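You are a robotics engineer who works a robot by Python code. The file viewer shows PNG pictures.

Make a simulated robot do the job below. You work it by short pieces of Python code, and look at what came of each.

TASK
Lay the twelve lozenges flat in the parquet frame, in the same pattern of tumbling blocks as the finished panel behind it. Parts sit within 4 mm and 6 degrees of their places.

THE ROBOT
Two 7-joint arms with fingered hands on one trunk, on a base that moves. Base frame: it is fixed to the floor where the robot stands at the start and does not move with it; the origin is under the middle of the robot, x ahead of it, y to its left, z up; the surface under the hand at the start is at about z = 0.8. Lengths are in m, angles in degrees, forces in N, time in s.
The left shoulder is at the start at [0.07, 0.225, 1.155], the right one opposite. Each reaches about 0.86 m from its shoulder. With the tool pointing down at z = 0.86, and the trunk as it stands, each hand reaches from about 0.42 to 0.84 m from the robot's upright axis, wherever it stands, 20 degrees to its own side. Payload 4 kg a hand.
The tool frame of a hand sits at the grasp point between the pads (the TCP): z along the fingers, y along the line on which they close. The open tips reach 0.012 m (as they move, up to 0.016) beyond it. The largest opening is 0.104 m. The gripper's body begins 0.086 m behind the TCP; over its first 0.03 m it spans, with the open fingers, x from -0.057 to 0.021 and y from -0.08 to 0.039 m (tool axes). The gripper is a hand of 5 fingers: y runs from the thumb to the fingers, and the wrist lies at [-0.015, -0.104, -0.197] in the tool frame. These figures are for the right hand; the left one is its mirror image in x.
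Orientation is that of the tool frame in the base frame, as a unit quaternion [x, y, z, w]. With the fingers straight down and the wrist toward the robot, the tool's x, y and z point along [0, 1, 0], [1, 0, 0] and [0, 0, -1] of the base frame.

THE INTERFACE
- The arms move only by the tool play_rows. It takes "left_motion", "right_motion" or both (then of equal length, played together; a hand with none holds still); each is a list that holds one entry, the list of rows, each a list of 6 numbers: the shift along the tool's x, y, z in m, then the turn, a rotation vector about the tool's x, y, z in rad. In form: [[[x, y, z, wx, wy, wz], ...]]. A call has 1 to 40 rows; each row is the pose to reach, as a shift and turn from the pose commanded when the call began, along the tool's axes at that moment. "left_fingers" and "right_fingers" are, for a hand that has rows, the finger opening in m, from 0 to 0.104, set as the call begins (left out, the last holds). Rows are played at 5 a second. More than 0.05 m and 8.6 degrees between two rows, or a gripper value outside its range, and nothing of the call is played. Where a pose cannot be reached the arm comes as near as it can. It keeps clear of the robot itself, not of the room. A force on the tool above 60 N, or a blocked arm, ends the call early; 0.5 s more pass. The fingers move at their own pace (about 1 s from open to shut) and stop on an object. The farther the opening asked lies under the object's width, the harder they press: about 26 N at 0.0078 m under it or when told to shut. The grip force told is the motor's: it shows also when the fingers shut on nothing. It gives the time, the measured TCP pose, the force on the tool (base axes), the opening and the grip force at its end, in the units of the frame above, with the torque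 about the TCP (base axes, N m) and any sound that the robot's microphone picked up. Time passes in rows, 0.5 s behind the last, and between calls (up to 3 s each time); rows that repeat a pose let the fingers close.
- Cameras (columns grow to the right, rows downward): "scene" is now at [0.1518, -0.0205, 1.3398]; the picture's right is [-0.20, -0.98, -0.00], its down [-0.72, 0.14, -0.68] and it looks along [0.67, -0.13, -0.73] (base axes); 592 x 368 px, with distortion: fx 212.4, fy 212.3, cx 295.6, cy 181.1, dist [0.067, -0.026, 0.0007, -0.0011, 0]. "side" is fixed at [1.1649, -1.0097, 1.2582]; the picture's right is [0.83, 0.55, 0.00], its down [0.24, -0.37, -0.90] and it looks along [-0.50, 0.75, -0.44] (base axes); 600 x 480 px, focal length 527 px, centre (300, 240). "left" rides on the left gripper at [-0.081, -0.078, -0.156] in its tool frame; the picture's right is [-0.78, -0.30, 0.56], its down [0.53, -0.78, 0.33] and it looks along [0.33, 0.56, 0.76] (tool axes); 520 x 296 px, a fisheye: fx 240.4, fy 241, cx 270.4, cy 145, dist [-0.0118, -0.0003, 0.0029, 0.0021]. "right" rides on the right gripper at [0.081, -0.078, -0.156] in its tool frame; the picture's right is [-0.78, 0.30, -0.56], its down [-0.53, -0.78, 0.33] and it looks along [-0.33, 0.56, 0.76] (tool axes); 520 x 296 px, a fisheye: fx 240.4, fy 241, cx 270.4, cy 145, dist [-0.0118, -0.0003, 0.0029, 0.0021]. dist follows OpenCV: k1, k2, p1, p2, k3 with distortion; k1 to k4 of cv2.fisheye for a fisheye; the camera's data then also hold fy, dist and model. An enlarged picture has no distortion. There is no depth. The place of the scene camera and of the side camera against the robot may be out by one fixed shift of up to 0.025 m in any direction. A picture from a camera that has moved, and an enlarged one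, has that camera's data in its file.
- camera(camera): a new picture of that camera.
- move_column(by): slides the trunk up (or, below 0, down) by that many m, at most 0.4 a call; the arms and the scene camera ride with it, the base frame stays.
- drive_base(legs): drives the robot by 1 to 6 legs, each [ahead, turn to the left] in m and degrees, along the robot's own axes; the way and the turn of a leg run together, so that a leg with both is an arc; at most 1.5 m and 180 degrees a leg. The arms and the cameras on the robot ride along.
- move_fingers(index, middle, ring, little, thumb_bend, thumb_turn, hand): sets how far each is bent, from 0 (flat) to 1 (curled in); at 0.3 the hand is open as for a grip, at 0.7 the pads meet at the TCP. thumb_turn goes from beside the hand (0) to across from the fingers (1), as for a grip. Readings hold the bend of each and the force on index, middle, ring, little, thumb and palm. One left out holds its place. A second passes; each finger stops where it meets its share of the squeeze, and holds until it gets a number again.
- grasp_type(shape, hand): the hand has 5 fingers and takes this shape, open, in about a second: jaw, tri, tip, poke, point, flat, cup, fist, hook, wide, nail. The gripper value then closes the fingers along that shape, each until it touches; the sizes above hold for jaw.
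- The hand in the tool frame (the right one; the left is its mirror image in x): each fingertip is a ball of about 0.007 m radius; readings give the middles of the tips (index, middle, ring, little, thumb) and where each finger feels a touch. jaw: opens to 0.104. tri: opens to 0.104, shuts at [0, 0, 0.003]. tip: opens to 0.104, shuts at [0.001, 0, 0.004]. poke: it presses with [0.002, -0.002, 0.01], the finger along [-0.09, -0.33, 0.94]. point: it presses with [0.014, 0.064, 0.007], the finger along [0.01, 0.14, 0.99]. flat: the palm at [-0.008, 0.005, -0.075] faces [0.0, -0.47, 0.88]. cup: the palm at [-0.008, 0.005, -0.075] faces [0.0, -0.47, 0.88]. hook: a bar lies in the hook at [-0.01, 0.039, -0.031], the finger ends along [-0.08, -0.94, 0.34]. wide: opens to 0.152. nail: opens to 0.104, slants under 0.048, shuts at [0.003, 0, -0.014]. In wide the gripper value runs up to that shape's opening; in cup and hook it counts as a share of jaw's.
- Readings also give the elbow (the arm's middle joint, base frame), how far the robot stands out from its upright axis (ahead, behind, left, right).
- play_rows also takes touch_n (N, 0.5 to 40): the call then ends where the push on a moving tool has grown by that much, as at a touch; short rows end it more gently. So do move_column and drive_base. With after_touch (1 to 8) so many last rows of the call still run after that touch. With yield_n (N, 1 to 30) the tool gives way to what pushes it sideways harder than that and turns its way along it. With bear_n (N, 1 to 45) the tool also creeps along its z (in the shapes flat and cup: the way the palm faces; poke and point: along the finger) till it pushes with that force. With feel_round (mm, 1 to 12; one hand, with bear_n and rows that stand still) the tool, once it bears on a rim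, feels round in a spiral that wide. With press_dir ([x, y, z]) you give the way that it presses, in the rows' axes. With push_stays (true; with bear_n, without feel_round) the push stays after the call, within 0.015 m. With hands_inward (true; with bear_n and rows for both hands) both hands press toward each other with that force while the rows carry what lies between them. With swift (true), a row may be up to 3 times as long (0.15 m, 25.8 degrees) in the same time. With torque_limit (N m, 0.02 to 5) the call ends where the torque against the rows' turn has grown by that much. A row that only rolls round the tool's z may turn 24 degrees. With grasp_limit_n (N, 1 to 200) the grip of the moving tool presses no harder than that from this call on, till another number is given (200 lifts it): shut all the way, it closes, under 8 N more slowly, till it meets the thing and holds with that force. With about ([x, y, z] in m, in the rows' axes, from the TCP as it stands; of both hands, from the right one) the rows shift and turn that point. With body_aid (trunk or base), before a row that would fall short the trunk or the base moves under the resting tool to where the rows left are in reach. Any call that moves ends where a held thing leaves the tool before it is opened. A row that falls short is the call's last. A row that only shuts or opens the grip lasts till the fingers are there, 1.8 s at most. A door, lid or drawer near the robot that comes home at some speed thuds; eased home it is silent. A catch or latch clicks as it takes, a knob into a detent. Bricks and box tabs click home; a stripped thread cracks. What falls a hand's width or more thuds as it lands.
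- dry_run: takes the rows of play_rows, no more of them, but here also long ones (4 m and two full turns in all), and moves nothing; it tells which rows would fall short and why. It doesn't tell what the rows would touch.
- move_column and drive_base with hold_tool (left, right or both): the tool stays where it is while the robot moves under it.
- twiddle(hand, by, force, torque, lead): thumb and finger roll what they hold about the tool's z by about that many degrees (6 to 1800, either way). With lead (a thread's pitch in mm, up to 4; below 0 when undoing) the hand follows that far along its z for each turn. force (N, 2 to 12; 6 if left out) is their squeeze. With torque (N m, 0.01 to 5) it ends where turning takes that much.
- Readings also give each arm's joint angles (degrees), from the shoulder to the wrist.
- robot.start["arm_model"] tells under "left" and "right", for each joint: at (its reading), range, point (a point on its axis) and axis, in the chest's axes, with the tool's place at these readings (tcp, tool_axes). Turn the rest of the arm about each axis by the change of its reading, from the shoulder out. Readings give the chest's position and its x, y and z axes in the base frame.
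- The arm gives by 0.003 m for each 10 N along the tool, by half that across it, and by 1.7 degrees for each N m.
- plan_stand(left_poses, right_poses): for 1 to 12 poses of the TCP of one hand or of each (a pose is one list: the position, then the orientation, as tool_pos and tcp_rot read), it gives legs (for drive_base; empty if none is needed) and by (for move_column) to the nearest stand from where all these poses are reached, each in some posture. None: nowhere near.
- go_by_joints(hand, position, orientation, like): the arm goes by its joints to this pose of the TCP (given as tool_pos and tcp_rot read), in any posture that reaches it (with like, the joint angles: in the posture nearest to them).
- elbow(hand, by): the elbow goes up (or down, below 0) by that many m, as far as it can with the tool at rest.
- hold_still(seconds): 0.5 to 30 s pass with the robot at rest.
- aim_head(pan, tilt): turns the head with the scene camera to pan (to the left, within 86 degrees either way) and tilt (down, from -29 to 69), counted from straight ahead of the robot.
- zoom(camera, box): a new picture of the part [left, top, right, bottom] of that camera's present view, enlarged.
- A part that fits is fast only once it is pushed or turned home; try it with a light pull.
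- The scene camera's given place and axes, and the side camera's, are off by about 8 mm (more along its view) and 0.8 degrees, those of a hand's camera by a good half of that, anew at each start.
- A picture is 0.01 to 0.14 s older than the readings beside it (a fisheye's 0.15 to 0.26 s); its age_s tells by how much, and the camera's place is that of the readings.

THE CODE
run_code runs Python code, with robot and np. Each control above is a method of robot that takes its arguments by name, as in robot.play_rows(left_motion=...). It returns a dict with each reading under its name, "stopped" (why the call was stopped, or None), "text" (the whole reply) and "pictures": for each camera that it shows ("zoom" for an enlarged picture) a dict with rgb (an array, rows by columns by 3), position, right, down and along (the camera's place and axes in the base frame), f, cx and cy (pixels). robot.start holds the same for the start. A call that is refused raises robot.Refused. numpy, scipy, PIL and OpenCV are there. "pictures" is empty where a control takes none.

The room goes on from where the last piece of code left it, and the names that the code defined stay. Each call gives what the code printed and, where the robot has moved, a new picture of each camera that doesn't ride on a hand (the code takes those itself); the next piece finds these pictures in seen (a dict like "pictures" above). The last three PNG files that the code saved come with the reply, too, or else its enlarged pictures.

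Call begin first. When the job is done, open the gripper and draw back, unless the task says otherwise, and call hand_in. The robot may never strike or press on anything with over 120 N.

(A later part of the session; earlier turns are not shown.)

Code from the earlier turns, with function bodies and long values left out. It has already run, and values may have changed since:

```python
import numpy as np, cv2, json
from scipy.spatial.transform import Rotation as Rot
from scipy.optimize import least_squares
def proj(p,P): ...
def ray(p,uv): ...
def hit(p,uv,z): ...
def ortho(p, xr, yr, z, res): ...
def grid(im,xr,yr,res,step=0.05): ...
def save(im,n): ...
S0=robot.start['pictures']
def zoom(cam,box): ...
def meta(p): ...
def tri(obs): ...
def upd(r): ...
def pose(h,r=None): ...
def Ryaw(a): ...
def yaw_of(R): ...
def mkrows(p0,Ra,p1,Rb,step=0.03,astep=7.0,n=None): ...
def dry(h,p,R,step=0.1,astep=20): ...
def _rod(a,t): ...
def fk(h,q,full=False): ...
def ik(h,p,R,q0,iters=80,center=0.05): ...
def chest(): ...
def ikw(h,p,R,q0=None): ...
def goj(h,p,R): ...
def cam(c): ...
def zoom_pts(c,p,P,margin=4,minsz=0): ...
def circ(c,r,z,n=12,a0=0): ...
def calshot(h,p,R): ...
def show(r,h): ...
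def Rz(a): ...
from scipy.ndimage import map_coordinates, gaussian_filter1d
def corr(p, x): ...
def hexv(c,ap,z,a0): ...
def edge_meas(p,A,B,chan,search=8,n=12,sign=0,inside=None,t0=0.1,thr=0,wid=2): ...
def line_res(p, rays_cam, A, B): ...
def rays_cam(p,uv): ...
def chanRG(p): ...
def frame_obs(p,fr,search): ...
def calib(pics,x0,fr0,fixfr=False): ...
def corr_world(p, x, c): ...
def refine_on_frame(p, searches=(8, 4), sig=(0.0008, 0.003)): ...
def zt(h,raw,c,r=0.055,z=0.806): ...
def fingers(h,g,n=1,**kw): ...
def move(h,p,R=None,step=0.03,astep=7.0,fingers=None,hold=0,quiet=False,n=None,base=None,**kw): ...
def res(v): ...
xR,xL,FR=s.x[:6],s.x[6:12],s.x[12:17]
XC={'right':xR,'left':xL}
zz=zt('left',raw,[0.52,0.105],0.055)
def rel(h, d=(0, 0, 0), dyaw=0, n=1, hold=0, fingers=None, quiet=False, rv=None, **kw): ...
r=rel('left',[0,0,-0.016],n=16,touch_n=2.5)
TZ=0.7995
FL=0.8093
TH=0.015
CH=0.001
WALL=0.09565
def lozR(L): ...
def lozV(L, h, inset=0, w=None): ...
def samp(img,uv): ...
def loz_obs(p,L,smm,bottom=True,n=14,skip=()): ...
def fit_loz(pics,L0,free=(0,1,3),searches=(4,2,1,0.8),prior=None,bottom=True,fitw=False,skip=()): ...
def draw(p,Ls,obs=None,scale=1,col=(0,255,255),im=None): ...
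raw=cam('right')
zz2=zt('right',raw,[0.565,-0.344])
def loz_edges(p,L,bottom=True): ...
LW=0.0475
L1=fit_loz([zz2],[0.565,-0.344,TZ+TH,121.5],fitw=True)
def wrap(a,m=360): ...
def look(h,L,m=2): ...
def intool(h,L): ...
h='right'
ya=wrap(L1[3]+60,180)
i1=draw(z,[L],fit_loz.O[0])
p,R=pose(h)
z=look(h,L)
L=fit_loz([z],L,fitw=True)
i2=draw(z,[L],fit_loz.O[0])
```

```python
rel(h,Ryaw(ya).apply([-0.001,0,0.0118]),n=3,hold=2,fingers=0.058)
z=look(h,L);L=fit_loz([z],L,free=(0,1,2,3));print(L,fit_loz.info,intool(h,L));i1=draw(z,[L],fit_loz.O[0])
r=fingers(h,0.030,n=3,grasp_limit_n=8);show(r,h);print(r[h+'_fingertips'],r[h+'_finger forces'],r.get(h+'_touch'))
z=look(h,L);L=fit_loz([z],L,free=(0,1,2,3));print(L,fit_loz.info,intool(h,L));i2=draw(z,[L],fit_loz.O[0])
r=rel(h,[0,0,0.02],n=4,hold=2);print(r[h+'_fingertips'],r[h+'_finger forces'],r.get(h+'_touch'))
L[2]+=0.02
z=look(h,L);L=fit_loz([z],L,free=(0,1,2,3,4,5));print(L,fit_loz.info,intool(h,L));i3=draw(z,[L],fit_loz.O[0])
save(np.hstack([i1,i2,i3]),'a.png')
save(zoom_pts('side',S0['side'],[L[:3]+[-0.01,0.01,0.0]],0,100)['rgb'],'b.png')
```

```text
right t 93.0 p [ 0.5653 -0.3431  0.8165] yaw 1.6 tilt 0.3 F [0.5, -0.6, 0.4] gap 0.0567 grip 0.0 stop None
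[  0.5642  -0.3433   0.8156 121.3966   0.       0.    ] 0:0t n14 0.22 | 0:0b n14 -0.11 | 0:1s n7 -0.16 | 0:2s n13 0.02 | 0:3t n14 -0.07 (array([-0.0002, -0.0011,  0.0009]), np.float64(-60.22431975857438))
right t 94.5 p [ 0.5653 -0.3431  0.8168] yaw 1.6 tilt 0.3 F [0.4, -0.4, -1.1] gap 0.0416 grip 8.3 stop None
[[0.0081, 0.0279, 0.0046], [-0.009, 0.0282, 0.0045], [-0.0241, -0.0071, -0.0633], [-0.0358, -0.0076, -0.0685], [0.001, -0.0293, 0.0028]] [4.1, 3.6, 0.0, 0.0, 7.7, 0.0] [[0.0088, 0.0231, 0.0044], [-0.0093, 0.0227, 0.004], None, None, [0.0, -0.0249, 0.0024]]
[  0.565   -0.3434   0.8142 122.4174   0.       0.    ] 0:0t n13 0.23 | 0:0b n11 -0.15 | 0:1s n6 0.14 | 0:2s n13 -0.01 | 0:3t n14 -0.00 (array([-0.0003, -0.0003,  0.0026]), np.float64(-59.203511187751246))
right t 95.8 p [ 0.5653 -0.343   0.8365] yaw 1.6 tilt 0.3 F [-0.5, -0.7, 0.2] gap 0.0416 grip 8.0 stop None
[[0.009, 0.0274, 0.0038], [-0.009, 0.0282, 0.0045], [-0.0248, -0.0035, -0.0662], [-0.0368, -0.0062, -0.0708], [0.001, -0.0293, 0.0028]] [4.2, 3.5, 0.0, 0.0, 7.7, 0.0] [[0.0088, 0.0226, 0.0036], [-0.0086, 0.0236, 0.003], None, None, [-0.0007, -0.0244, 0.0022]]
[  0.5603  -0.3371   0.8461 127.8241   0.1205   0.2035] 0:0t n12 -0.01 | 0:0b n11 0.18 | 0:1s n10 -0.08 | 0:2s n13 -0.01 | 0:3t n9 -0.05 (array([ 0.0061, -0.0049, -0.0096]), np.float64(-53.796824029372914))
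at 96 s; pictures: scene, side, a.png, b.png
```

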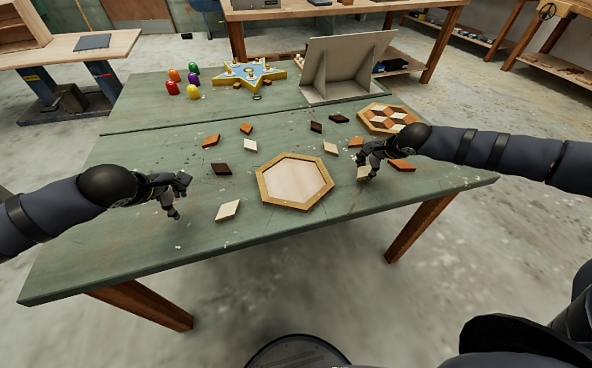

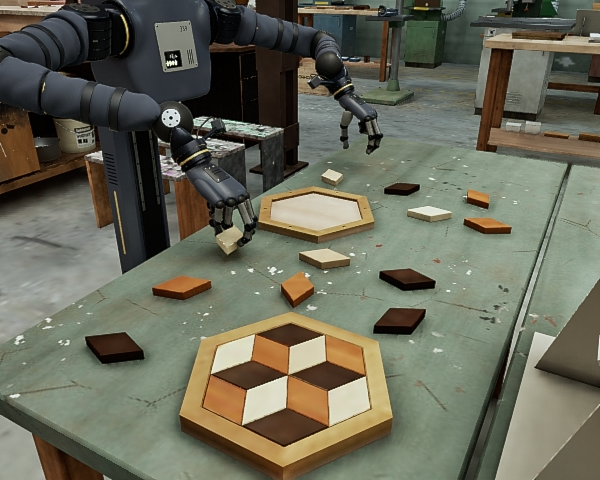

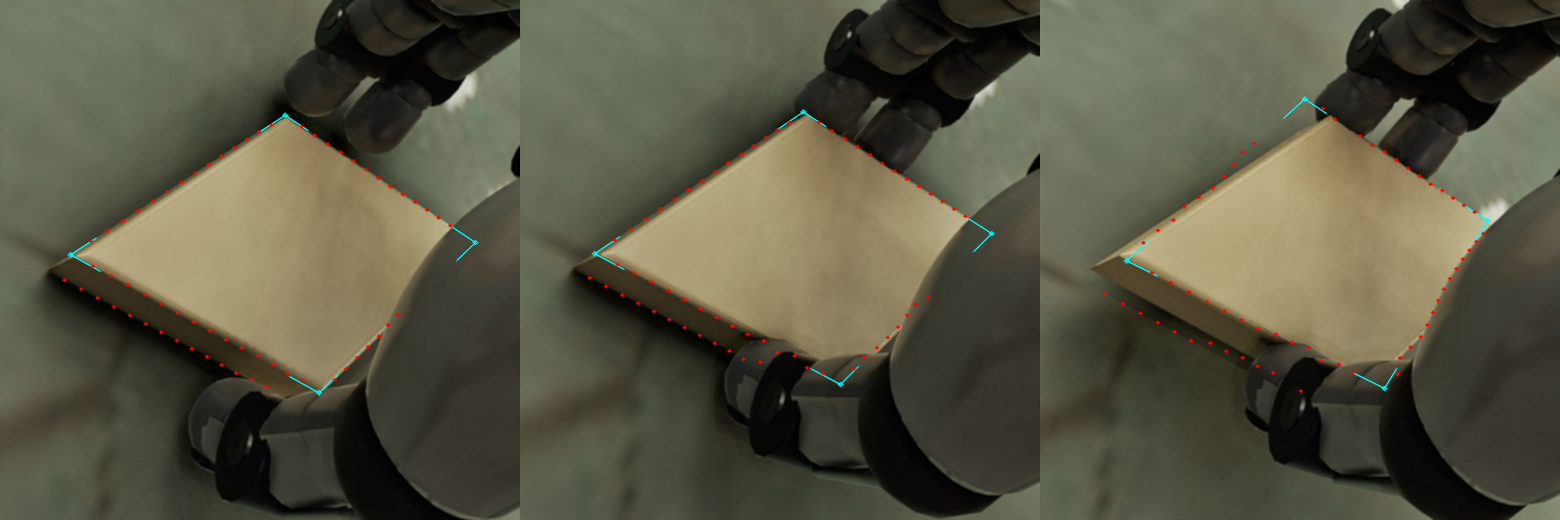

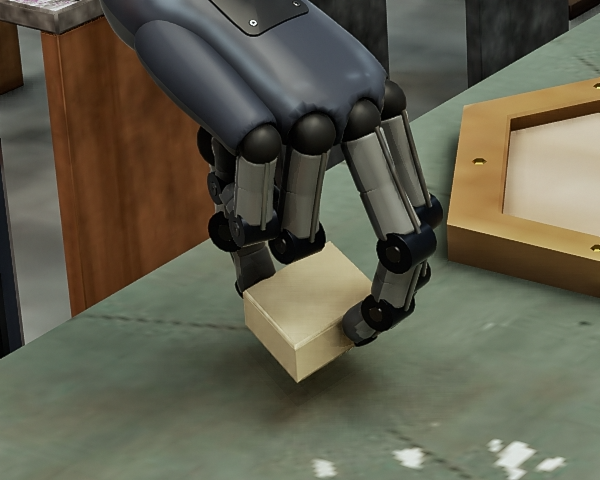

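```python
sideF=zoom('side',[250,180,385,255]);sceneF=zoom('scene',[245,145,345,215])
save(np.hstack([sideF['rgb'][:373],sceneF['rgb']]),'a.png');print(sideF['rgb'].shape,sceneF['rgb'].shape)
print(hexv(FR[:2],FR[4],FR[2],FR[3]))
print(proj(sideF,hexv(FR[:2],FR[4],FR[2],FR[3])),proj(sceneF,hexv(FR[:2],FR[4],FR[2],FR[3])))
```

```text
(480, 600, 3) (373, 592, 3)
[[ 0.7399 -0.1005  0.8163]
 [ 0.6636  0.013   0.8163]
 [ 0.5271  0.0036  0.8163]
 [ 0.4671 -0.1193  0.8163]
 [ 0.5434 -0.2327  0.8163]
 [ 0.6799 -0.2233  0.8163]]
[[540.4397 256.3229]
 [506.076  148.5015]
 [273.0554 103.004 ]
 [ 46.9172 149.8061]
 [ 29.3017 257.9361]
 [290.0237 320.8367]] [[245.267   77.1205]
 [ 88.7607 178.8883]
 [123.715  351.1868]
 [364.1388 405.0688]
 [519.9754 263.9765]
 [440.3757 111.5088]]
at 96 s; pictures: a.png
```

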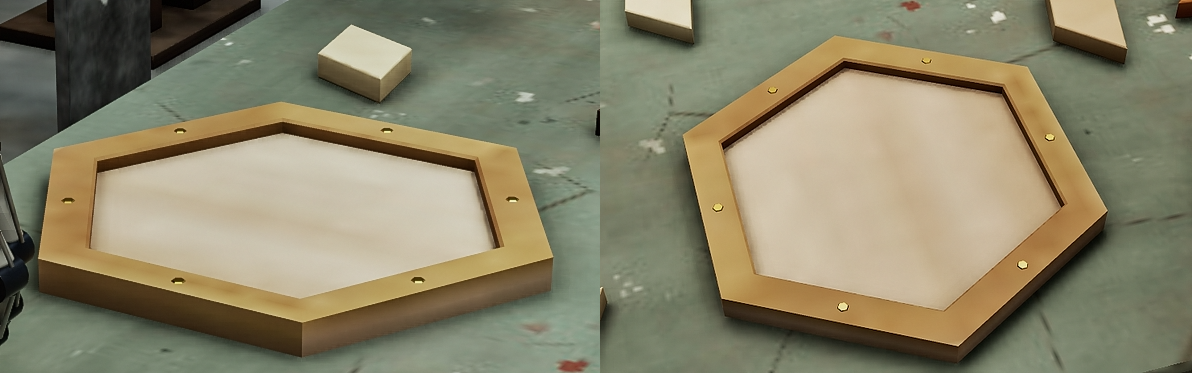

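```python
VF=hexv(FR[:2],FR[4],FR[2],FR[3])
def frame_obs_all(p,search):
    f=np.sqrt(p['rgb'].astype(float))*16;ch=chanRG(p);V=hexv(FR[:2],FR[4],FR[2],FR[3]);obs=[]
    for i in range(6):
        A,B=V[i],V[(i+1)%6];nrm=(A+B)[:2]/2-FR[:2];nrm/=np.linalg.norm(nrm)
        if (p['position'][:2]-A[:2])@nrm>0: uv=edge_meas(p,A,B,f[...,1],search,sign=-1,inside=np.r_[FR[:3]],thr=2)
        else: uv=edge_meas(p,A,B,ch,search,sign=-1,inside=np.r_[FR[:3]],thr=4)
        if len(uv):obs.append((i,rays_cam(p,uv)))
    return obs
def reg(p,uv,extra=()):
    def res(x):
        out=[(proj(corr(p,x),VF)-np.array(uv)).ravel(),x[:3]/0.02,x[3:]/0.014]
        for q,P,u in extra: out.append((proj(corr(q,x),P)-np.array(u)).ravel()/2.5)
        return np.concatenate(out)
    x=least_squares(res,np.zeros(6),x_scale=1e-3).x;print(x,np.abs(res(x)[:12]).max())
    for s_ in(3,2):
        ob=frame_obs_all(corr(p,x),s_)
        def res2(v):
            q=corr(p,v);out=[line_res(q,rc,VF[i],VF[(i+1)%6])*1000/0.3 for i,rc in ob]+[v[:3]/0.02,v[3:]/0.014]
            for q,P,u in extra: out.append((proj(corr(q,v),P)-np.array(u)).ravel()/2.5)
            return np.concatenate(out)
        s=least_squares(res2,x,loss='soft_l1',x_scale=1e-3);x=s.x
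    print(x,np.sqrt(np.mean(s.fun**2)));return x
Lc=np.array([0.5216,0.104,TZ+TH,130.6]);print(lozV(Lc,CH))
xS=reg(sideF,[(553,258),(516,148),(281,101),(55,149),(38,259),(302,322)],[(sideF,lozV(Lc,CH)[[0,1,2,3]],[(351,25),(318,55),(380,79),(411,50)])])
xH=reg(sceneF,[(235,36),(82,136),(123,299),(360,345),(508,210),(427,66)])
XC['side']=xS;XC['scene']=xH
def looks(c,L,m=4):
    raw=corr(cam(c) if c!='side' else S0['side'],XC[c])
    return corr(zoom_pts(c,raw,np.vstack([lozV(L,0),lozV(L,TH)]),m+6,60 if c=='side' else 0),XC[c])
Lg=np.array([0.565,-0.3434,0.834,122.4,0,0])
zs=looks('side',Lg);zc=looks('scene',Lg)
save(np.hstack([draw(zs,[Lg])[:373],draw(zc,[Lg]),draw(z,[Lg])[50:423]]),'a.png')
```

```text
[[0.4907 0.1401 0.8135]
 [0.5008 0.0862 0.8135]
 [0.5525 0.0679 0.8135]
 [0.5424 0.1218 0.8135]]
[-0.0091 -0.0057  0.0065 -0.0048  0.004  -0.0004] 0.8542680372222549
[-0.0094 -0.0037  0.0097 -0.003   0.0045  0.0001] 0.17115227090726154
[-0.0083  0.0248 -0.013  -0.0072  0.0183  0.0167] 0.8896102644652899
[-0.0075  0.0234 -0.0125 -0.0096  0.018   0.012 ] 0.25792934699122255
at 96 s; pictures: a.png
```

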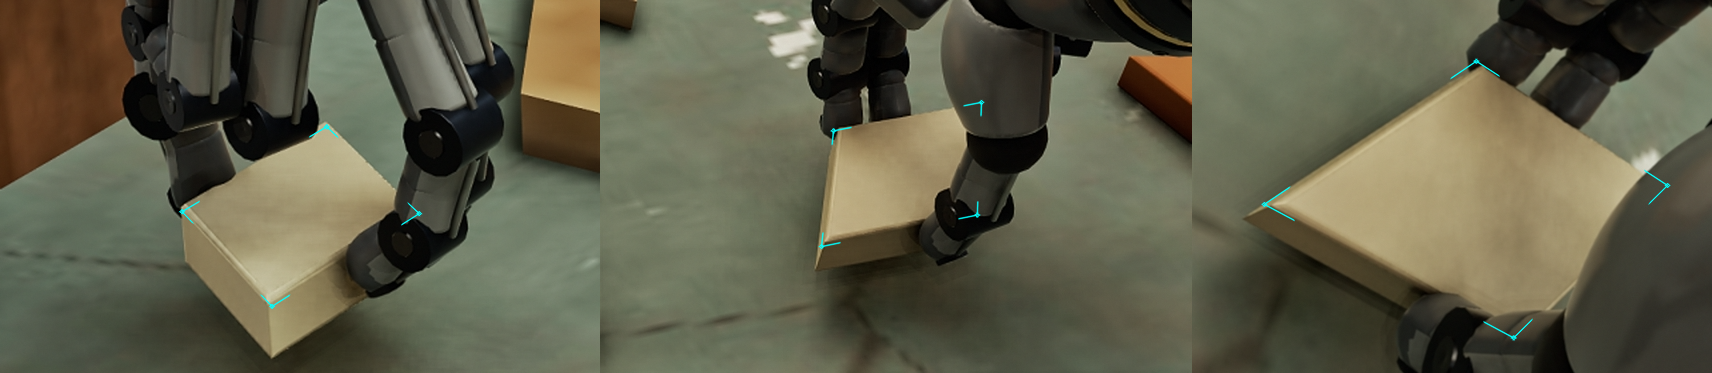

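```python
Lg2=fit_loz([z,zs,zc],Lg,free=(0,1,2,3,4,5),searches=(2,1,0.8),skip={(1,'sil')});print(Lg2,fit_loz.info,intool(h,Lg2))
GA=WALL/2/np.cos(np.pi/6)
def slot(kind,k):
    th=FR[3]+60*k+(30 if kind=='in' else 0);r=GA*(np.sqrt(3)/2 if kind=='in' else 1.5)
    return np.array([FR[0]+r*np.cos(np.radians(th)),FR[1]+r*np.sin(np.radians(th)),FL+TH,(th+(0 if kind=='in' else 90))%180,0,0])
def colour(L): return ['dark','cream','orange'][int(((L[3]-FR[3])%180)//60)]
for kind in('out','in'):
    for k in range(6):print(kind,k,slot(kind,k),colour(slot(kind,k)))
def frame_obs2(p,search):
    f=np.sqrt(p['rgb'].astype(float))*16;rgb=p['rgb'].astype(float);ch=chanRG(p);V=hexv(FR[:2],FR[4],FR[2],FR[3]);Vi=hexv(FR[:2],FR[4]-0.004,FR[2],FR[3]);obs=[]
    for i in range(6):
        A,B=V[i],V[(i+1)%6];nrm=(A+B)[:2]/2-FR[:2];nrm/=np.linalg.norm(nrm)
        v=p['position']-(A+B)/2;ang=np.degrees(np.arctan2(v[:2]@nrm,v[2]))
        if v@p['along']>-0.02: continue
        if ang>8: uv=edge_meas(p,A,B,f[...,1],search,n=20,sign=-1,inside=np.r_[FR[:3]],thr=2,t0=0.05)
        elif ang<-1: uv=edge_meas(p,A,B,ch,search,n=20,sign=-1,inside=np.r_[FR[:3]],thr=4,t0=0.05)
        else: continue
        if len(uv)==0: continue
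        H=hit(p,uv,FR[2]);ok=np.ones(len(uv),bool)
        for dd in(0.002,0.005):
            c=samp(rgb,proj(p,H-np.r_[nrm,0]*dd));ok&=(c[:,0]-c[:,2]>0.36*c[:,0])&(c[:,1]>0.6*c[:,0])&(c[:,0]>70)
        c=samp(rgb,proj(p,H+np.r_[nrm,0]*0.002))
        if ang<0: ok&=(c[:,1]>0.93*c[:,0])&(c[:,1]>1.07*c[:,2])
        else: ok&=(c[:,0]>1.15*c[:,2])
        if ok.sum()>=3:obs.append((i,rays_cam(p,uv[ok]),uv[ok]))
    return obs
def register(pics,c,sig=(0.001,0.003),searches=(7,3,2)):
    # one correction (about point c) for several pictures of one camera at rest
    x=np.zeros(6);V=hexv(FR[:2],FR[4],FR[2],FR[3])
    for s_ in searches:
        O=[frame_obs2(corr_world(p,x,c),s_) for p in pics]
        def res(v):
            out=[]
            for p,ob in zip(pics,O):
                q=corr_world(p,v,c);out+=[line_res(q,rc,V[i],V[(i+1)%6])*1000/0.3 for i,rc,_ in ob]
            return np.concatenate(out+[v[:3]/sig[0],v[3:]/sig[1]])
        s=least_squares(res,x,loss='soft_l1',x_scale=1e-3);x=s.x
    register.info='x %s n %s rms %.2f'%((x*1000).round(1),[[(i,len(rc)) for i,rc,_ in ob] for ob in O],np.sqrt(np.mean(s.fun[:-6]**2))*0.3 if len(s.fun)>6 else -1)
    register.O=O
    return x
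def view_frame(cname,L,m=4):
    # returns a close picture of L, registered to the frame
    raw=corr(cam(cname) if cname!='side' else S0['side'],XC[cname])
    if cname in('left','right'):
        c=pose(cname)[0];sig=(0.001,0.003)
        P=hexv(FR[:2],FR[4],FR[2],FR[3]);P=np.vstack([P,(P+np.roll(P,1,0))/2])
        d=P-raw['position'];d/=np.linalg.norm(d,axis=1,keepdims=True);P=P[d@raw['along']>np.cos(np.radians(48))]
        big=corr(zoom_pts(cname,raw,P,4),XC[cname]);pics=[raw,big]
    else:
        c=np.r_[FR[:3]];sig=(0.002,0.002) if cname=='scene' else (0.0002,0.0003)
        big=corr(zoom_pts(cname,raw,hexv(FR[:2],FR[4],FR[2],FR[3]),4),XC[cname]);pics=[big]
    z=corr(zoom_pts(cname,raw,np.vstack([lozV(L,0),lozV(L,TH)]),m+6,{'side':80,'scene':60}.get(cname,0)),XC[cname])
    x=register(pics+[z],c,sig)
    view_frame.big=corr_world(big,x,c);view_frame.raw=corr_world(raw,x,c);view_frame.x=x
    return corr_world(z,x,c)
HOLD={}
def setheld(h,L):
    p,R=pose(h);HOLD[h]=(R.inv().apply(L[:3]-p),R.inv()*lozR(L))
def Lfrom(p,R):
    n=R.apply([0,0,1]);rv=np.cross([0,0,1],n);s_=np.linalg.norm(rv);rv=rv/max(s_,1e-9)*np.arcsin(min(1,s_))
    x=(Rot.from_rotvec(rv).inv()*R).apply([1,0,0]);return np.r_[p,np.degrees(np.arctan2(x[1],x[0])),rv[:2]]
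def held(h):
    p,R=pose(h);return Lfrom(p+R.apply(HOLD[h][0]),R*HOLD[h][1])
def toolfor(h,L,yaw_near):
    best=None
    for f in(0,180):
        M=np.array(L,float);M[3]+=f;R=lozR(M)*HOLD[h][1].inv()
        e=abs(wrap(yaw_of(R)-yaw_near))
        if best is None or e<best[0]:best=(e,M[:3]-R.apply(HOLD[h][0]),R)
    return best[1:]
Lg2[4:6]=0;setheld(h,Lg2)
rel(h,[0,0,0.035],n=3)
T=slot('out',0);p,R=toolfor(h,T+[0,0,0.045,0,0,0],-26);move(h,p,R,step=0.02,astep=5)
p,R=toolfor(h,T+[-0.002,0,0.016,0,0,0],-26);move(h,p,R,step=0.01,hold=2)
Lh=held(h);print(Lh)
P3=[]
for c_ in(h,'side','scene'):
    P3.append(view_frame(c_,Lh));print(c_,register.info)
    if c_==h: save(view_frame.big['rgb'],'b.png')
Lf=fit_loz(P3,Lh,free=(0,1,2,3,4,5),searches=(2.5,1.5,0.8));print(Lf,fit_loz.info,Lf-T)
save(np.hstack([draw(p_,[Lf],o)[(p_['rgb'].shape[0]-373)//2:][:373] for p_,o in zip(P3,fit_loz.O)]),'a.png')
```

```text
[  0.5645  -0.3437   0.8347 121.8071   0.0113   0.0107] 0:0t n12 0.22 | 0:0b n13 -0.27 | 0:2s n13 0.20 | 0:3t n14 -0.10 | 1:0s n8 0.18 | 1:1t n12 0.12 | 1:1b n14 -0.07 | 1:2t n8 0.15 | 1:2b n9 -0.24 | 1:3s n12 -0.03 | 2:0t n8 0.42 | 2:0b n10 -0.08 | 2:2s n10 -0.41 | 2:3t n14 0.35 (array([-0.0006, -0.0008,  0.0018]), np.float64(-59.81381329436081))
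out 0 [ 0.6861 -0.1042  0.8243 93.9416  0.      0.    ] cream
out 1 [  0.6399  -0.0355   0.8243 153.9416   0.       0.    ] orange
out 2 [ 0.5572 -0.0412  0.8243 33.9416  0.      0.    ] dark
out 3 [ 0.5209 -0.1156  0.8243 93.9416  0.      0.    ] cream
out 4 [  0.5671  -0.1843   0.8243 153.9416   0.       0.    ] orange
out 5 [ 0.6497 -0.1786  0.8243 33.9416  0.      0.    ] dark
in 0 [ 0.6432 -0.0832  0.8243 33.9416  0.      0.    ] dark
in 1 [ 0.6002 -0.0622  0.8243 93.9416  0.      0.    ] cream
in 2 [  0.5605  -0.0889   0.8243 153.9416   0.       0.    ] orange
in 3 [ 0.5638 -0.1366  0.8243 33.9416  0.      0.    ] dark
in 4 [ 0.6068 -0.1576  0.8243 93.9416  0.      0.    ] cream
in 5 [  0.6465  -0.1309   0.8243 153.9416   0.       0.    ] orange
right t 96.8 p [ 0.5633 -0.3429  0.872 ] yaw 1.6 tilt 0.1 F [-0.1, 0.5, -0.2] gap 0.0416 grip 7.9 stop None
right t 100.2 p [ 0.6871 -0.1019  0.8691] yaw -25.7 tilt 0.3 F [-0.2, 0.1, 0.1] gap 0.0422 grip 7.9 stop None
right t 101.3 p [ 0.6839 -0.1049  0.8427] yaw -26.2 tilt 0.3 F [0.0, 0.6, -0.4] gap 0.0426 grip 8.1 stop None
[ 0.6829 -0.1051  0.8409 93.9421 -0.0008  0.0007]
right x [ 0.6 -1.2  0.1  0.6 -3.3  0.6] n [[(0, 20), (1, 8), (4, 12), (5, 8)], [(0, 20), (1, 12), (3, 8), (4, 15), (5, 7)], [(0, 9), (5, 6)]] rms 0.16
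side x [ 0.  -0.   0.   0.1  0.   0. ] n [[(0, 11), (1, 9), (2, 20), (3, 20), (4, 20), (5, 20)], [(0, 11), (1, 9), (2, 5), (4, 6), (5, 20)]] rms 0.03
scene x [-0.2 -0.2  0.3 -0.1  0.5 -0.2] n [[(0, 13), (2, 20), (3, 20), (4, 20), (5, 11)], [(0, 13), (4, 20), (5, 11)]] rms 0.05
[ 0.6847 -0.1048  0.8415 93.3542 -0.0007  0.0084] 0:0t n14 0.38 | 0:0b n11 -0.13 | 0:1s n5 -0.25 | 0:2s n12 0.20 | 0:3t n14 0.03 | 1:0s n14 -0.00 | 1:1t n10 -0.03 | 1:1b n11 0.21 | 1:2t n8 -0.03 | 1:2b n8 -0.02 | 2:0t n6 0.34 | 2:0b n4 -0.46 | 2:1t n12 0.10 | 2:1b n14 -0.21 | 2:2s n14 -0.07 | 2:3s n7 -0.01 [-0.0014 -0.0007  0.0172 -0.5873 -0.0007  0.0084]
at 101 s; pictures: scene, side, b.png, a.png
```

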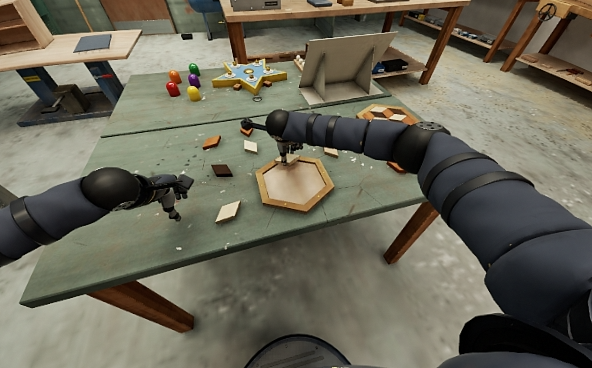

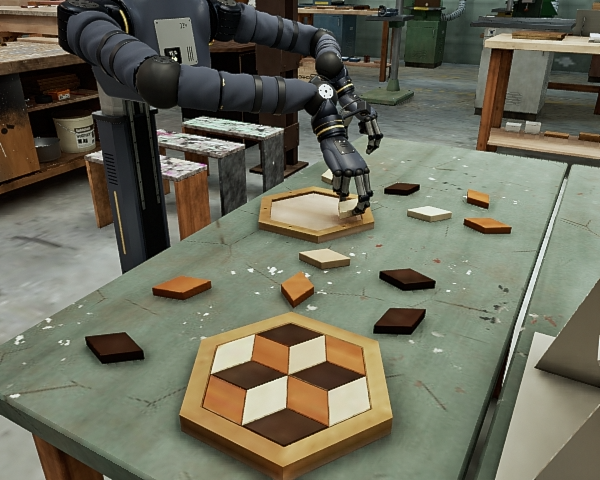

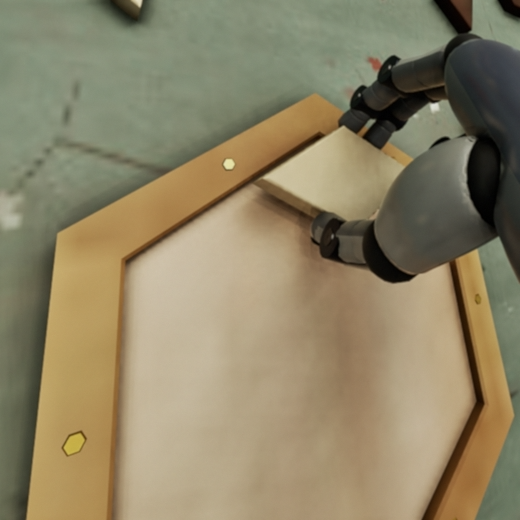

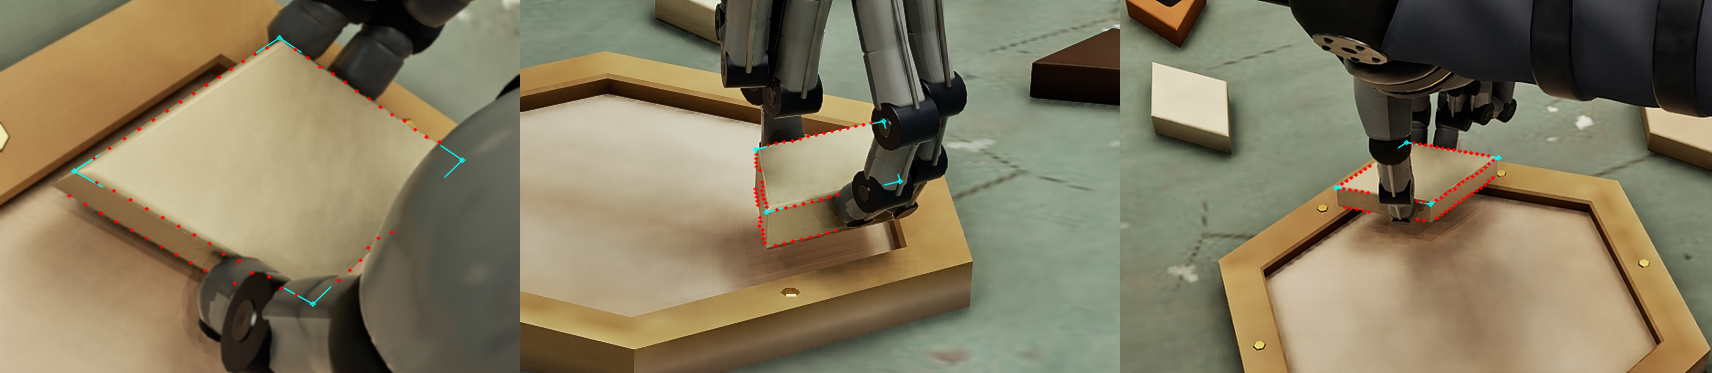

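```python
def measure(h,Lh,cams=None,free=(0,1,2,3,4,5),searches=(2.5,1.5,0.8),fn='a.png',verbose=True,prior={4:0.02,5:0.02}):
    P3=[]
    for c_ in cams or (h,'side','scene'):
        P3.append(view_frame(c_,Lh))
        if verbose>1:print(c_,register.info)
    Lf=fit_loz(P3,Lh,free=free,searches=searches,prior={k:v for k,v in prior.items() if k in free})
    if verbose:print(fit_loz.info)
    if fn:save(np.hstack([draw(p_,[Lf],o)[(p_['rgb'].shape[0]-373)//2:][:373] for p_,o in zip(P3,fit_loz.O)]),fn)
    measure.P=P3
    return Lf
def dev(L,T):
    d=L-T;return 'dx %.2f dy %.2f dz %.2f dphi %.2f tilt %.1f %.1f'%(d[0]*1e3,d[1]*1e3,d[2]*1e3,wrap(d[3],180),np.degrees(L[4]),np.degrees(L[5]))
setheld(h,Lf)
rel(h,[0.0002,0.0007,-0.008],0.6,n=3,hold=2)
Lf=measure(h,held(h),fn='b.png');print(dev(Lf,T));setheld(h,Lf)
r=rel(h,[0,0,-0.010],n=12,touch_n=2.0);print(r[h+'_finger forces'],r.get(h+'_touch'))
Lf=measure(h,held(h));print(dev(Lf,T))
```

```text
right t 102.4 p [ 0.6844 -0.1042  0.8345] yaw -25.9 tilt 0.3 F [-1.3, 1.0, 0.1] gap 0.0426 grip 7.8 stop None
0:0t n10 0.40 | 0:0b n11 -0.08 | 0:1s n5 -0.13 | 0:2s n13 0.15 | 0:3t n14 0.07 | 1:0s n13 0.06 | 1:1t n11 0.40 | 1:1b n12 -0.02 | 1:2t n8 0.02 | 1:2b n8 0.04 | 2:0t n7 0.37 | 2:0b n8 -0.32 | 2:1t n7 0.51 | 2:1b n13 -0.43 | 2:2s n14 -0.25 | 2:3s n8 -0.01
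dx -1.80 dy -0.71 dz 8.15 dphi 0.85 tilt -0.2 1.0
right t 104.9 p [ 0.6848 -0.1038  0.8292] yaw -25.9 tilt 0.3 F [-0.9, -0.3, 0.9] gap 0.0429 grip 8.4 stop stopped in row 10 (right hand): the force on the tool changed by as much as was asked; the commanded pose now lies on the row's line, as far along as the tool got
[5.0, 3.6, 0.0, 0.0, 7.5, 0.0] [[0.0088, 0.0239, 0.0048], [-0.0087, 0.0226, 0.0039], None, None, [0.0006, -0.0234, 0.0034]]
0:0t n12 0.21 | 0:0b n11 -0.04 | 0:1s n6 -0.09 | 0:2s n13 0.12 | 0:3t n14 0.01 | 1:0s n13 0.08 | 1:1t n13 0.35 | 1:1b n14 -0.01 | 1:2t n5 0.17 | 1:2b n8 -0.11 | 2:0t n7 0.27 | 2:0b n6 -0.18 | 2:1t n13 0.35 | 2:1b n13 -0.40 | 2:2s n14 -0.29 | 2:3s n7 0.02
dx -0.76 dy -0.04 dz 3.04 dphi 0.80 tilt -0.2 1.3
at 105 s; pictures: scene, side, b.png, a.png
```

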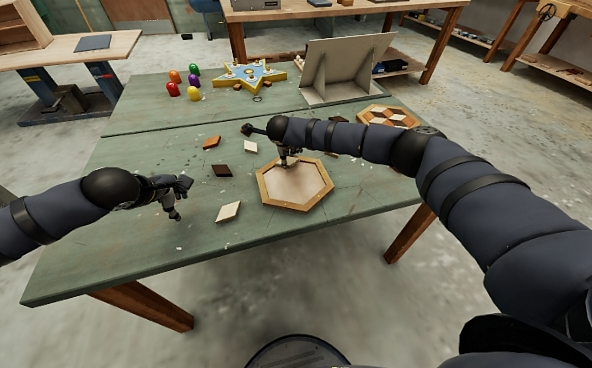

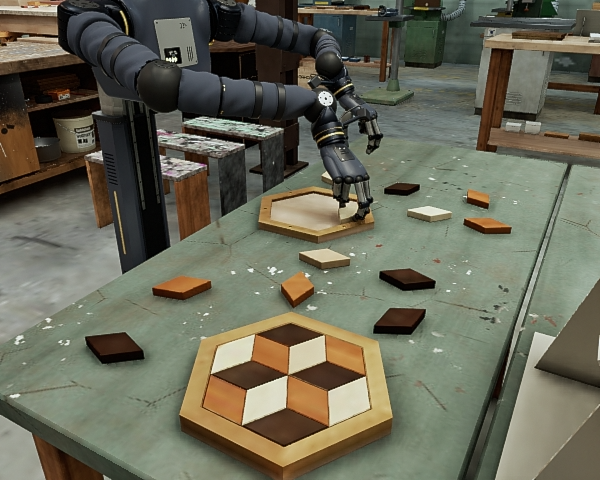

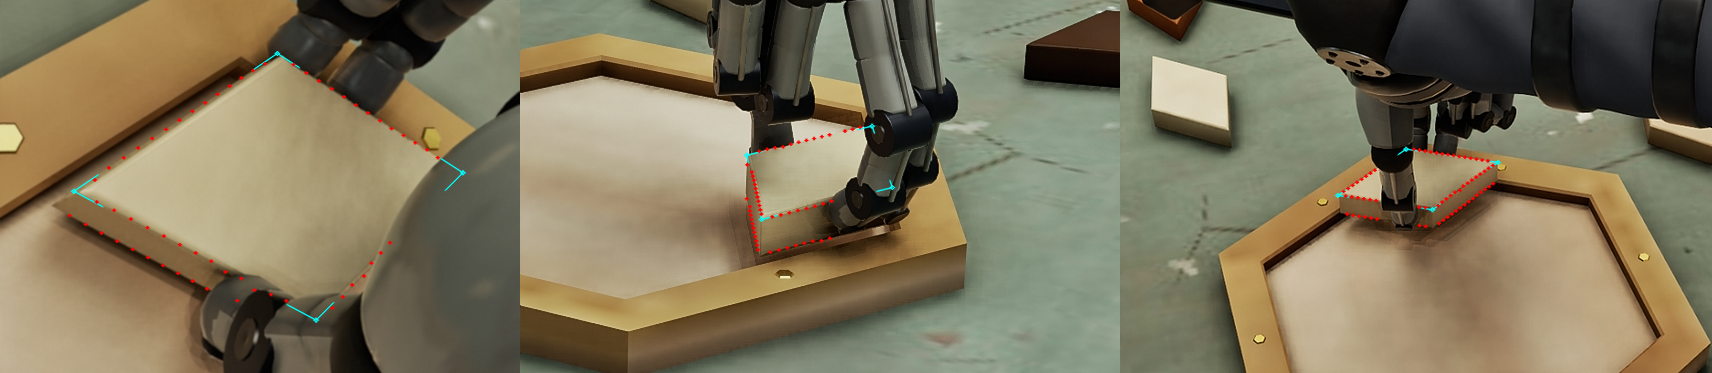

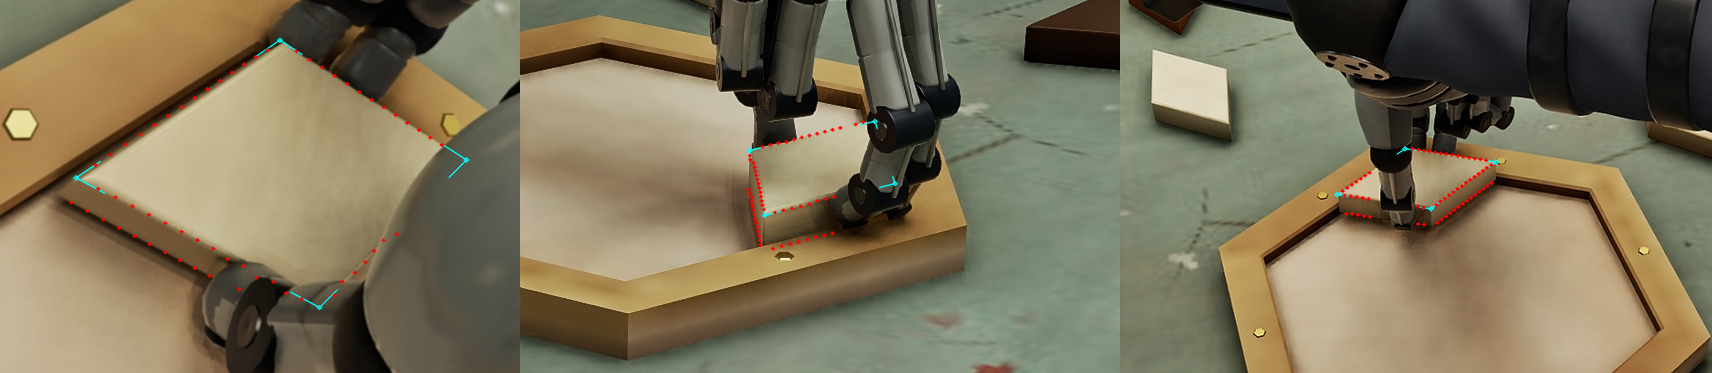

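```python
setheld(h,Lf)
r=rel(h,[0.0015,0.0001,0.0003],-0.6,n=3,hold=2);print(r[h+'_finger forces'],r[h+'_torque'])
Lf=measure(h,held(h),fn='b.png');print(dev(Lf,T))
r=fingers(h,0.056,n=3);show(r,h)
rel(h,[0,0,0.03],n=4,hold=1)
Lf=measure(h,T.copy(),free=(0,1,2,3));print(dev(Lf,T))
```

```text
right t 105.9 p [ 0.6865 -0.1039  0.8285] yaw -26.4 tilt 0.3 F [-0.9, 0.3, 0.7] gap 0.0425 grip 7.9 stop None
[4.6, 3.2, 0.0, 0.1, 7.7, 0.0] [-0.02, -0.04, 0.01]
0:0t n13 0.27 | 0:0b n10 -0.02 | 0:1s n5 -0.09 | 0:2s n13 0.16 | 0:3t n14 0.07 | 1:0s n13 0.12 | 1:1t n14 0.38 | 1:1b n14 0.02 | 1:2t n8 0.06 | 1:2b n8 0.02 | 2:0t n6 0.30 | 2:0b n8 -0.14 | 2:1t n10 0.41 | 2:1b n8 -0.49 | 2:2s n13 -0.27 | 2:3s n7 0.03
dx 0.65 dy -0.22 dz 3.11 dphi 0.14 tilt -0.3 1.5
right t 107.8 p [ 0.6874 -0.1045  0.8292] yaw -26.4 tilt 0.2 F [-0.1, -0.3, 0.9] gap 0.0569 grip 0.1 stop None
right t 109.1 p [ 0.6859 -0.1048  0.8588] yaw -26.4 tilt 0.3 F [-0.9, -0.2, 0.5] gap 0.0559 grip 0.0 stop None
0:0t n13 0.13 | 0:0b n14 0.07 | 0:1s n13 -0.07 | 0:2s n14 0.23 | 0:3t n14 -0.04 | 1:0s n5 -0.06 | 1:1t n9 0.49 | 1:1b n12 0.15 | 1:2t n14 -0.24 | 1:2b n13 0.27 | 1:3s n9 0.16 | 2:0t n14 0.33 | 2:0b n7 -0.27 | 2:1t n7 0.51 | 2:1b n14 -0.02 | 2:2s n13 0.04 | 2:3s n7 0.08
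dx 0.15 dy -0.55 dz -0.11 dphi 0.12 tilt 0.0 0.0
at 109 s; pictures: scene, side, b.png, a.png
```

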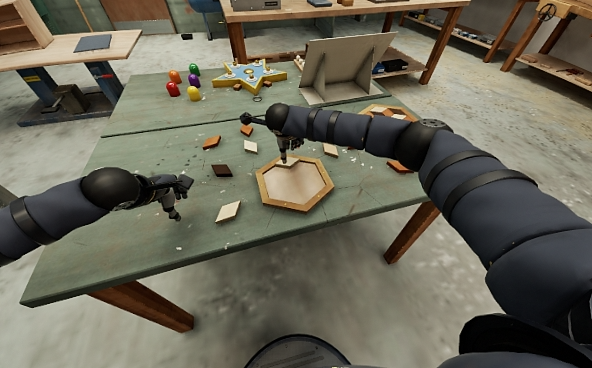

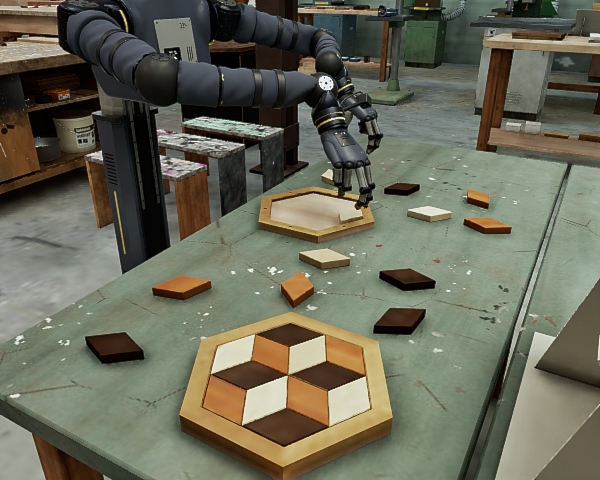

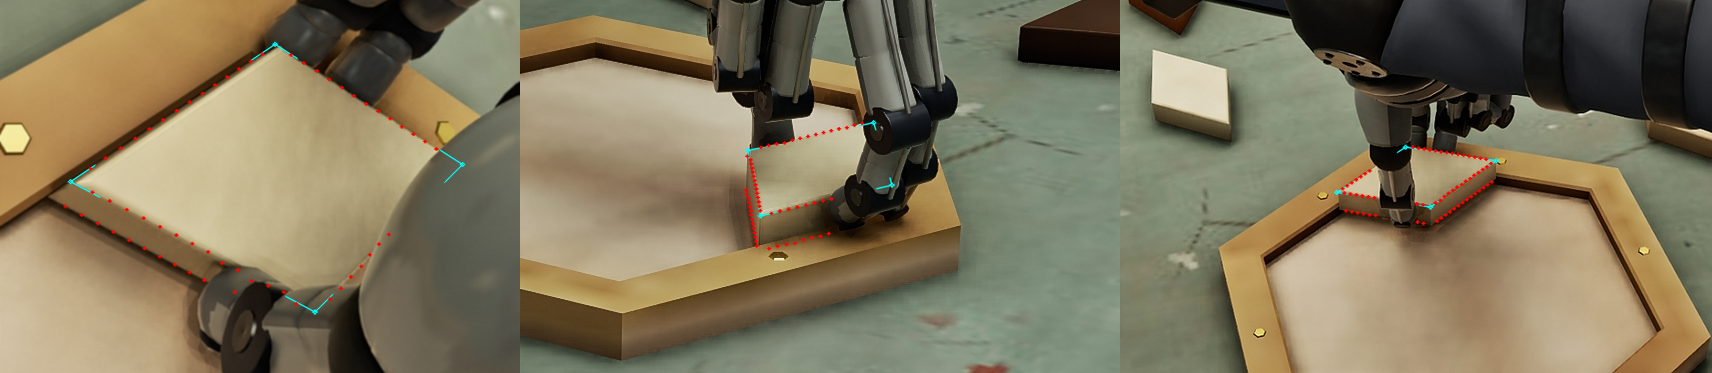

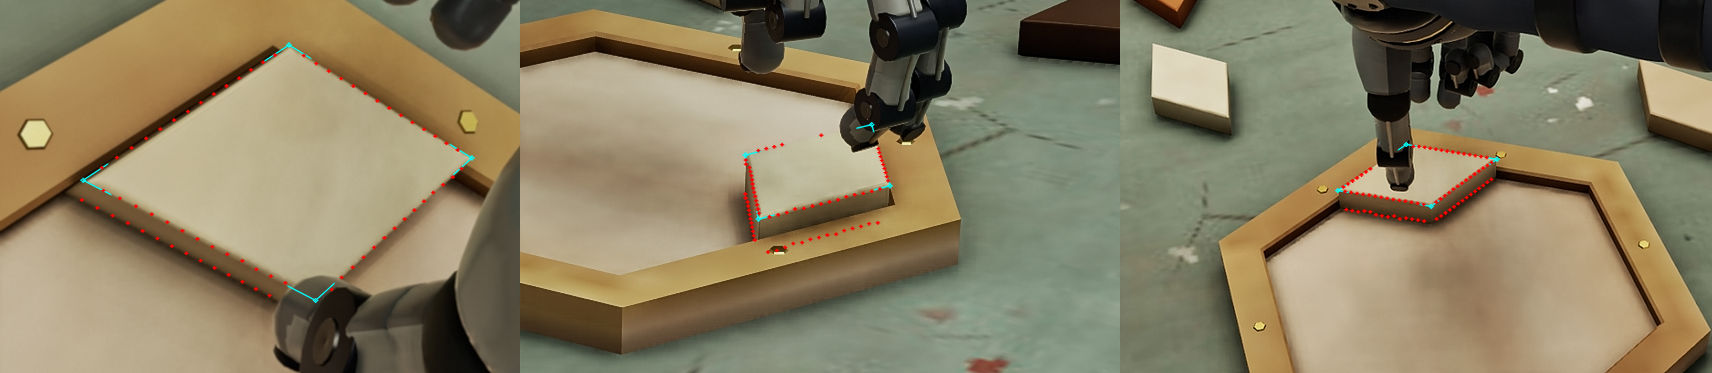

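```python
PLACED={('out',0):Lf.copy()}
VV=[]
for cp,ya_ in(((0.66,-0.10,1.04),0),((0.70,-0.135,1.04),60),((0.70,-0.07,1.04),30),((0.60,-0.16,1.04),-20)):
    R=Ryaw(ya_);p=np.array(cp)-R.apply([0.081,-0.078,-0.156])
    q,e,m_,el=ikw(h,p,R);print(e,m_)
    if e>1e-3: continue
    move(h,p,R,hold=3)
    VV.append(view_frame(h,T));print(register.info)
save(np.hstack([v['rgb'] for v in VV]),'a.png')
Lq=fit_loz(VV,T.copy(),free=(0,1,2,3),fitw=True,bottom=False,searches=(1.5,0.8));print(dev(Lq,T),fit_loz.w,fit_loz.info)
```

```text
3.4234230113796714e-16 43.977596298955774
right t 110.6 p [ 0.7379 -0.1796  0.8851] yaw -0.2 tilt 0.1 F [-0.4, 0.9, 0.2] gap 0.0559 grip 0.1 stop None
x [-0.3 -0.9 -1.1 -1.4 -3.1  2.2] n [[(0, 20), (1, 7), (4, 4), (5, 20)], [(0, 14), (4, 11), (5, 20)], [(0, 13), (5, 9)]] rms 0.14
0.07475999919834936 17.797167529919015
0.028557744221799585 0.0
2.856155342203539e-16 34.26994522011272
right t 112.3 p [ 0.6458 -0.2641  0.8819] yaw -20.0 tilt 0.3 F [-0.1, -0.9, 0.6] gap 0.0559 grip 0.0 stop None
x [ 0.8 -1.1 -0.7  0.9 -4.   1.2] n [[(0, 17), (4, 19), (5, 20)], [(0, 8), (3, 4), (4, 20), (5, 20)], [(0, 12), (5, 9)]] rms 0.13
dx 0.01 dy -0.62 dz -0.20 dphi 0.12 tilt 0.0 0.0 0.04715210080139443 0:0s n14 0.02 | 0:1s n14 -0.06 | 0:2s n14 0.02 | 0:3s n14 -0.06 | 1:0t n14 0.03 | 1:1t n14 0.12 | 1:2s n14 0.00 | 1:3s n14 0.04
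at 112 s; pictures: scene, side, a.png
```

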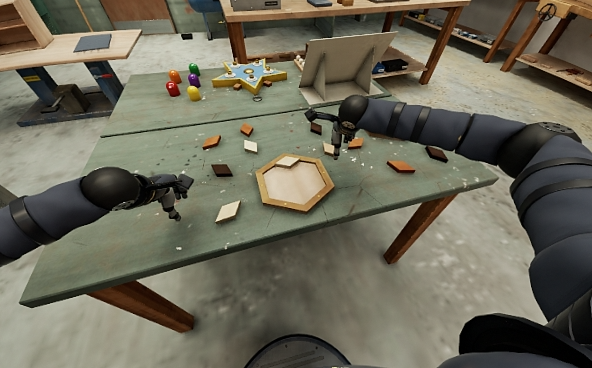

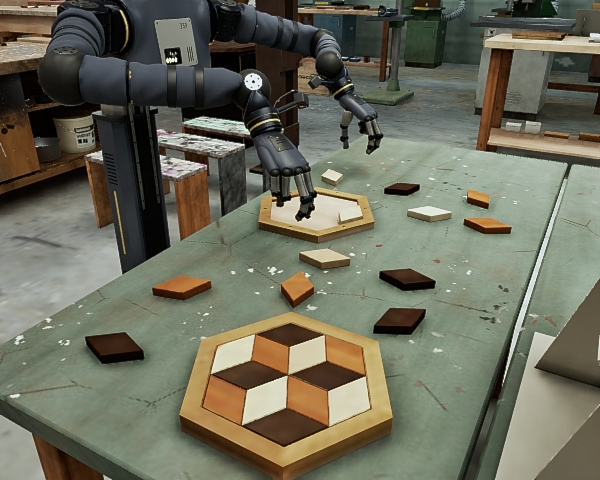

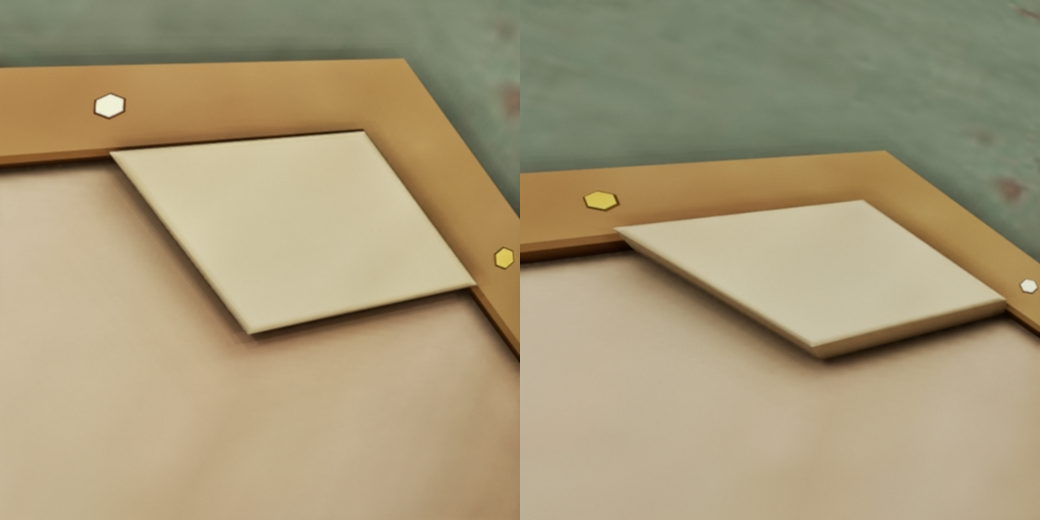

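```python
LW=0.0472;TH=0.0148;PLACED[('out',0)]=Lq.copy()
def loz_edges(p,L,bottom=True):
    out=[];V=lozV(L,CH);up=lozR(L).apply([0,0,1])
    for i in range(4):
        A,B=V[i],V[(i+1)%4];t=(B-A)/np.linalg.norm(B-A);n=np.cross(t,up)
        v=p['position']-(A+B)/2;ang=np.degrees(np.arctan2(v@n,v@up))
        if ang<2: out.append((i,'sil',CH if ang>-45 else 0,0 if ang>-45 else CH))
        else:
            out.append((i,'top',CH*0.85,CH*0.15))
            if bottom and ang>10: out.append((i,'bot',TH-0.0005,0))
    return out
move('right',[0.56,-0.45,1.0],Ryaw(0))
move('left',[0.50,0.33,0.95],Ryaw(0))
sl=corr(zoom('scene',[180,105,320,235]),xH);sr=corr(zoom('scene',[300,90,470,200]),xH)
sd1=corr(zoom('side',[300,160,530,260]),xS);sd2=corr(zoom('side',[60,230,450,480]),xS)
xr=(0.45,1.05);yr=(-0.75,0.28)
o1=ortho(sl,xr,yr,0.8143,0.001);o2=ortho(sr,xr,yr,0.8143,0.001);o=np.where((o1.sum(2)>0)[...,None],o1,o2)
save(grid(o,xr,yr,0.001),'a.png')
o1=ortho(sd1,xr,yr,0.8143,0.001);o2=ortho(sd2,xr,yr,0.8143,0.001);o=np.where((o1.sum(2)>0)[...,None],o1,o2)
save(grid(o,xr,yr,0.001),'b.png')
```

```text
right t 114.4 p [ 0.5595 -0.4496  1.003 ] yaw 0.0 tilt 0.3 F [0.2, 0.5, -1.1] gap 0.0559 grip 0.0 stop None
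left t 115.9 p [0.5021 0.3299 0.9487] yaw -0.3 tilt 0.1 F [-0.1, 0.6, 0.2] gap 0.0557 grip 0.1 stop None
at 116 s; pictures: scene, side, a.png, b.png
```

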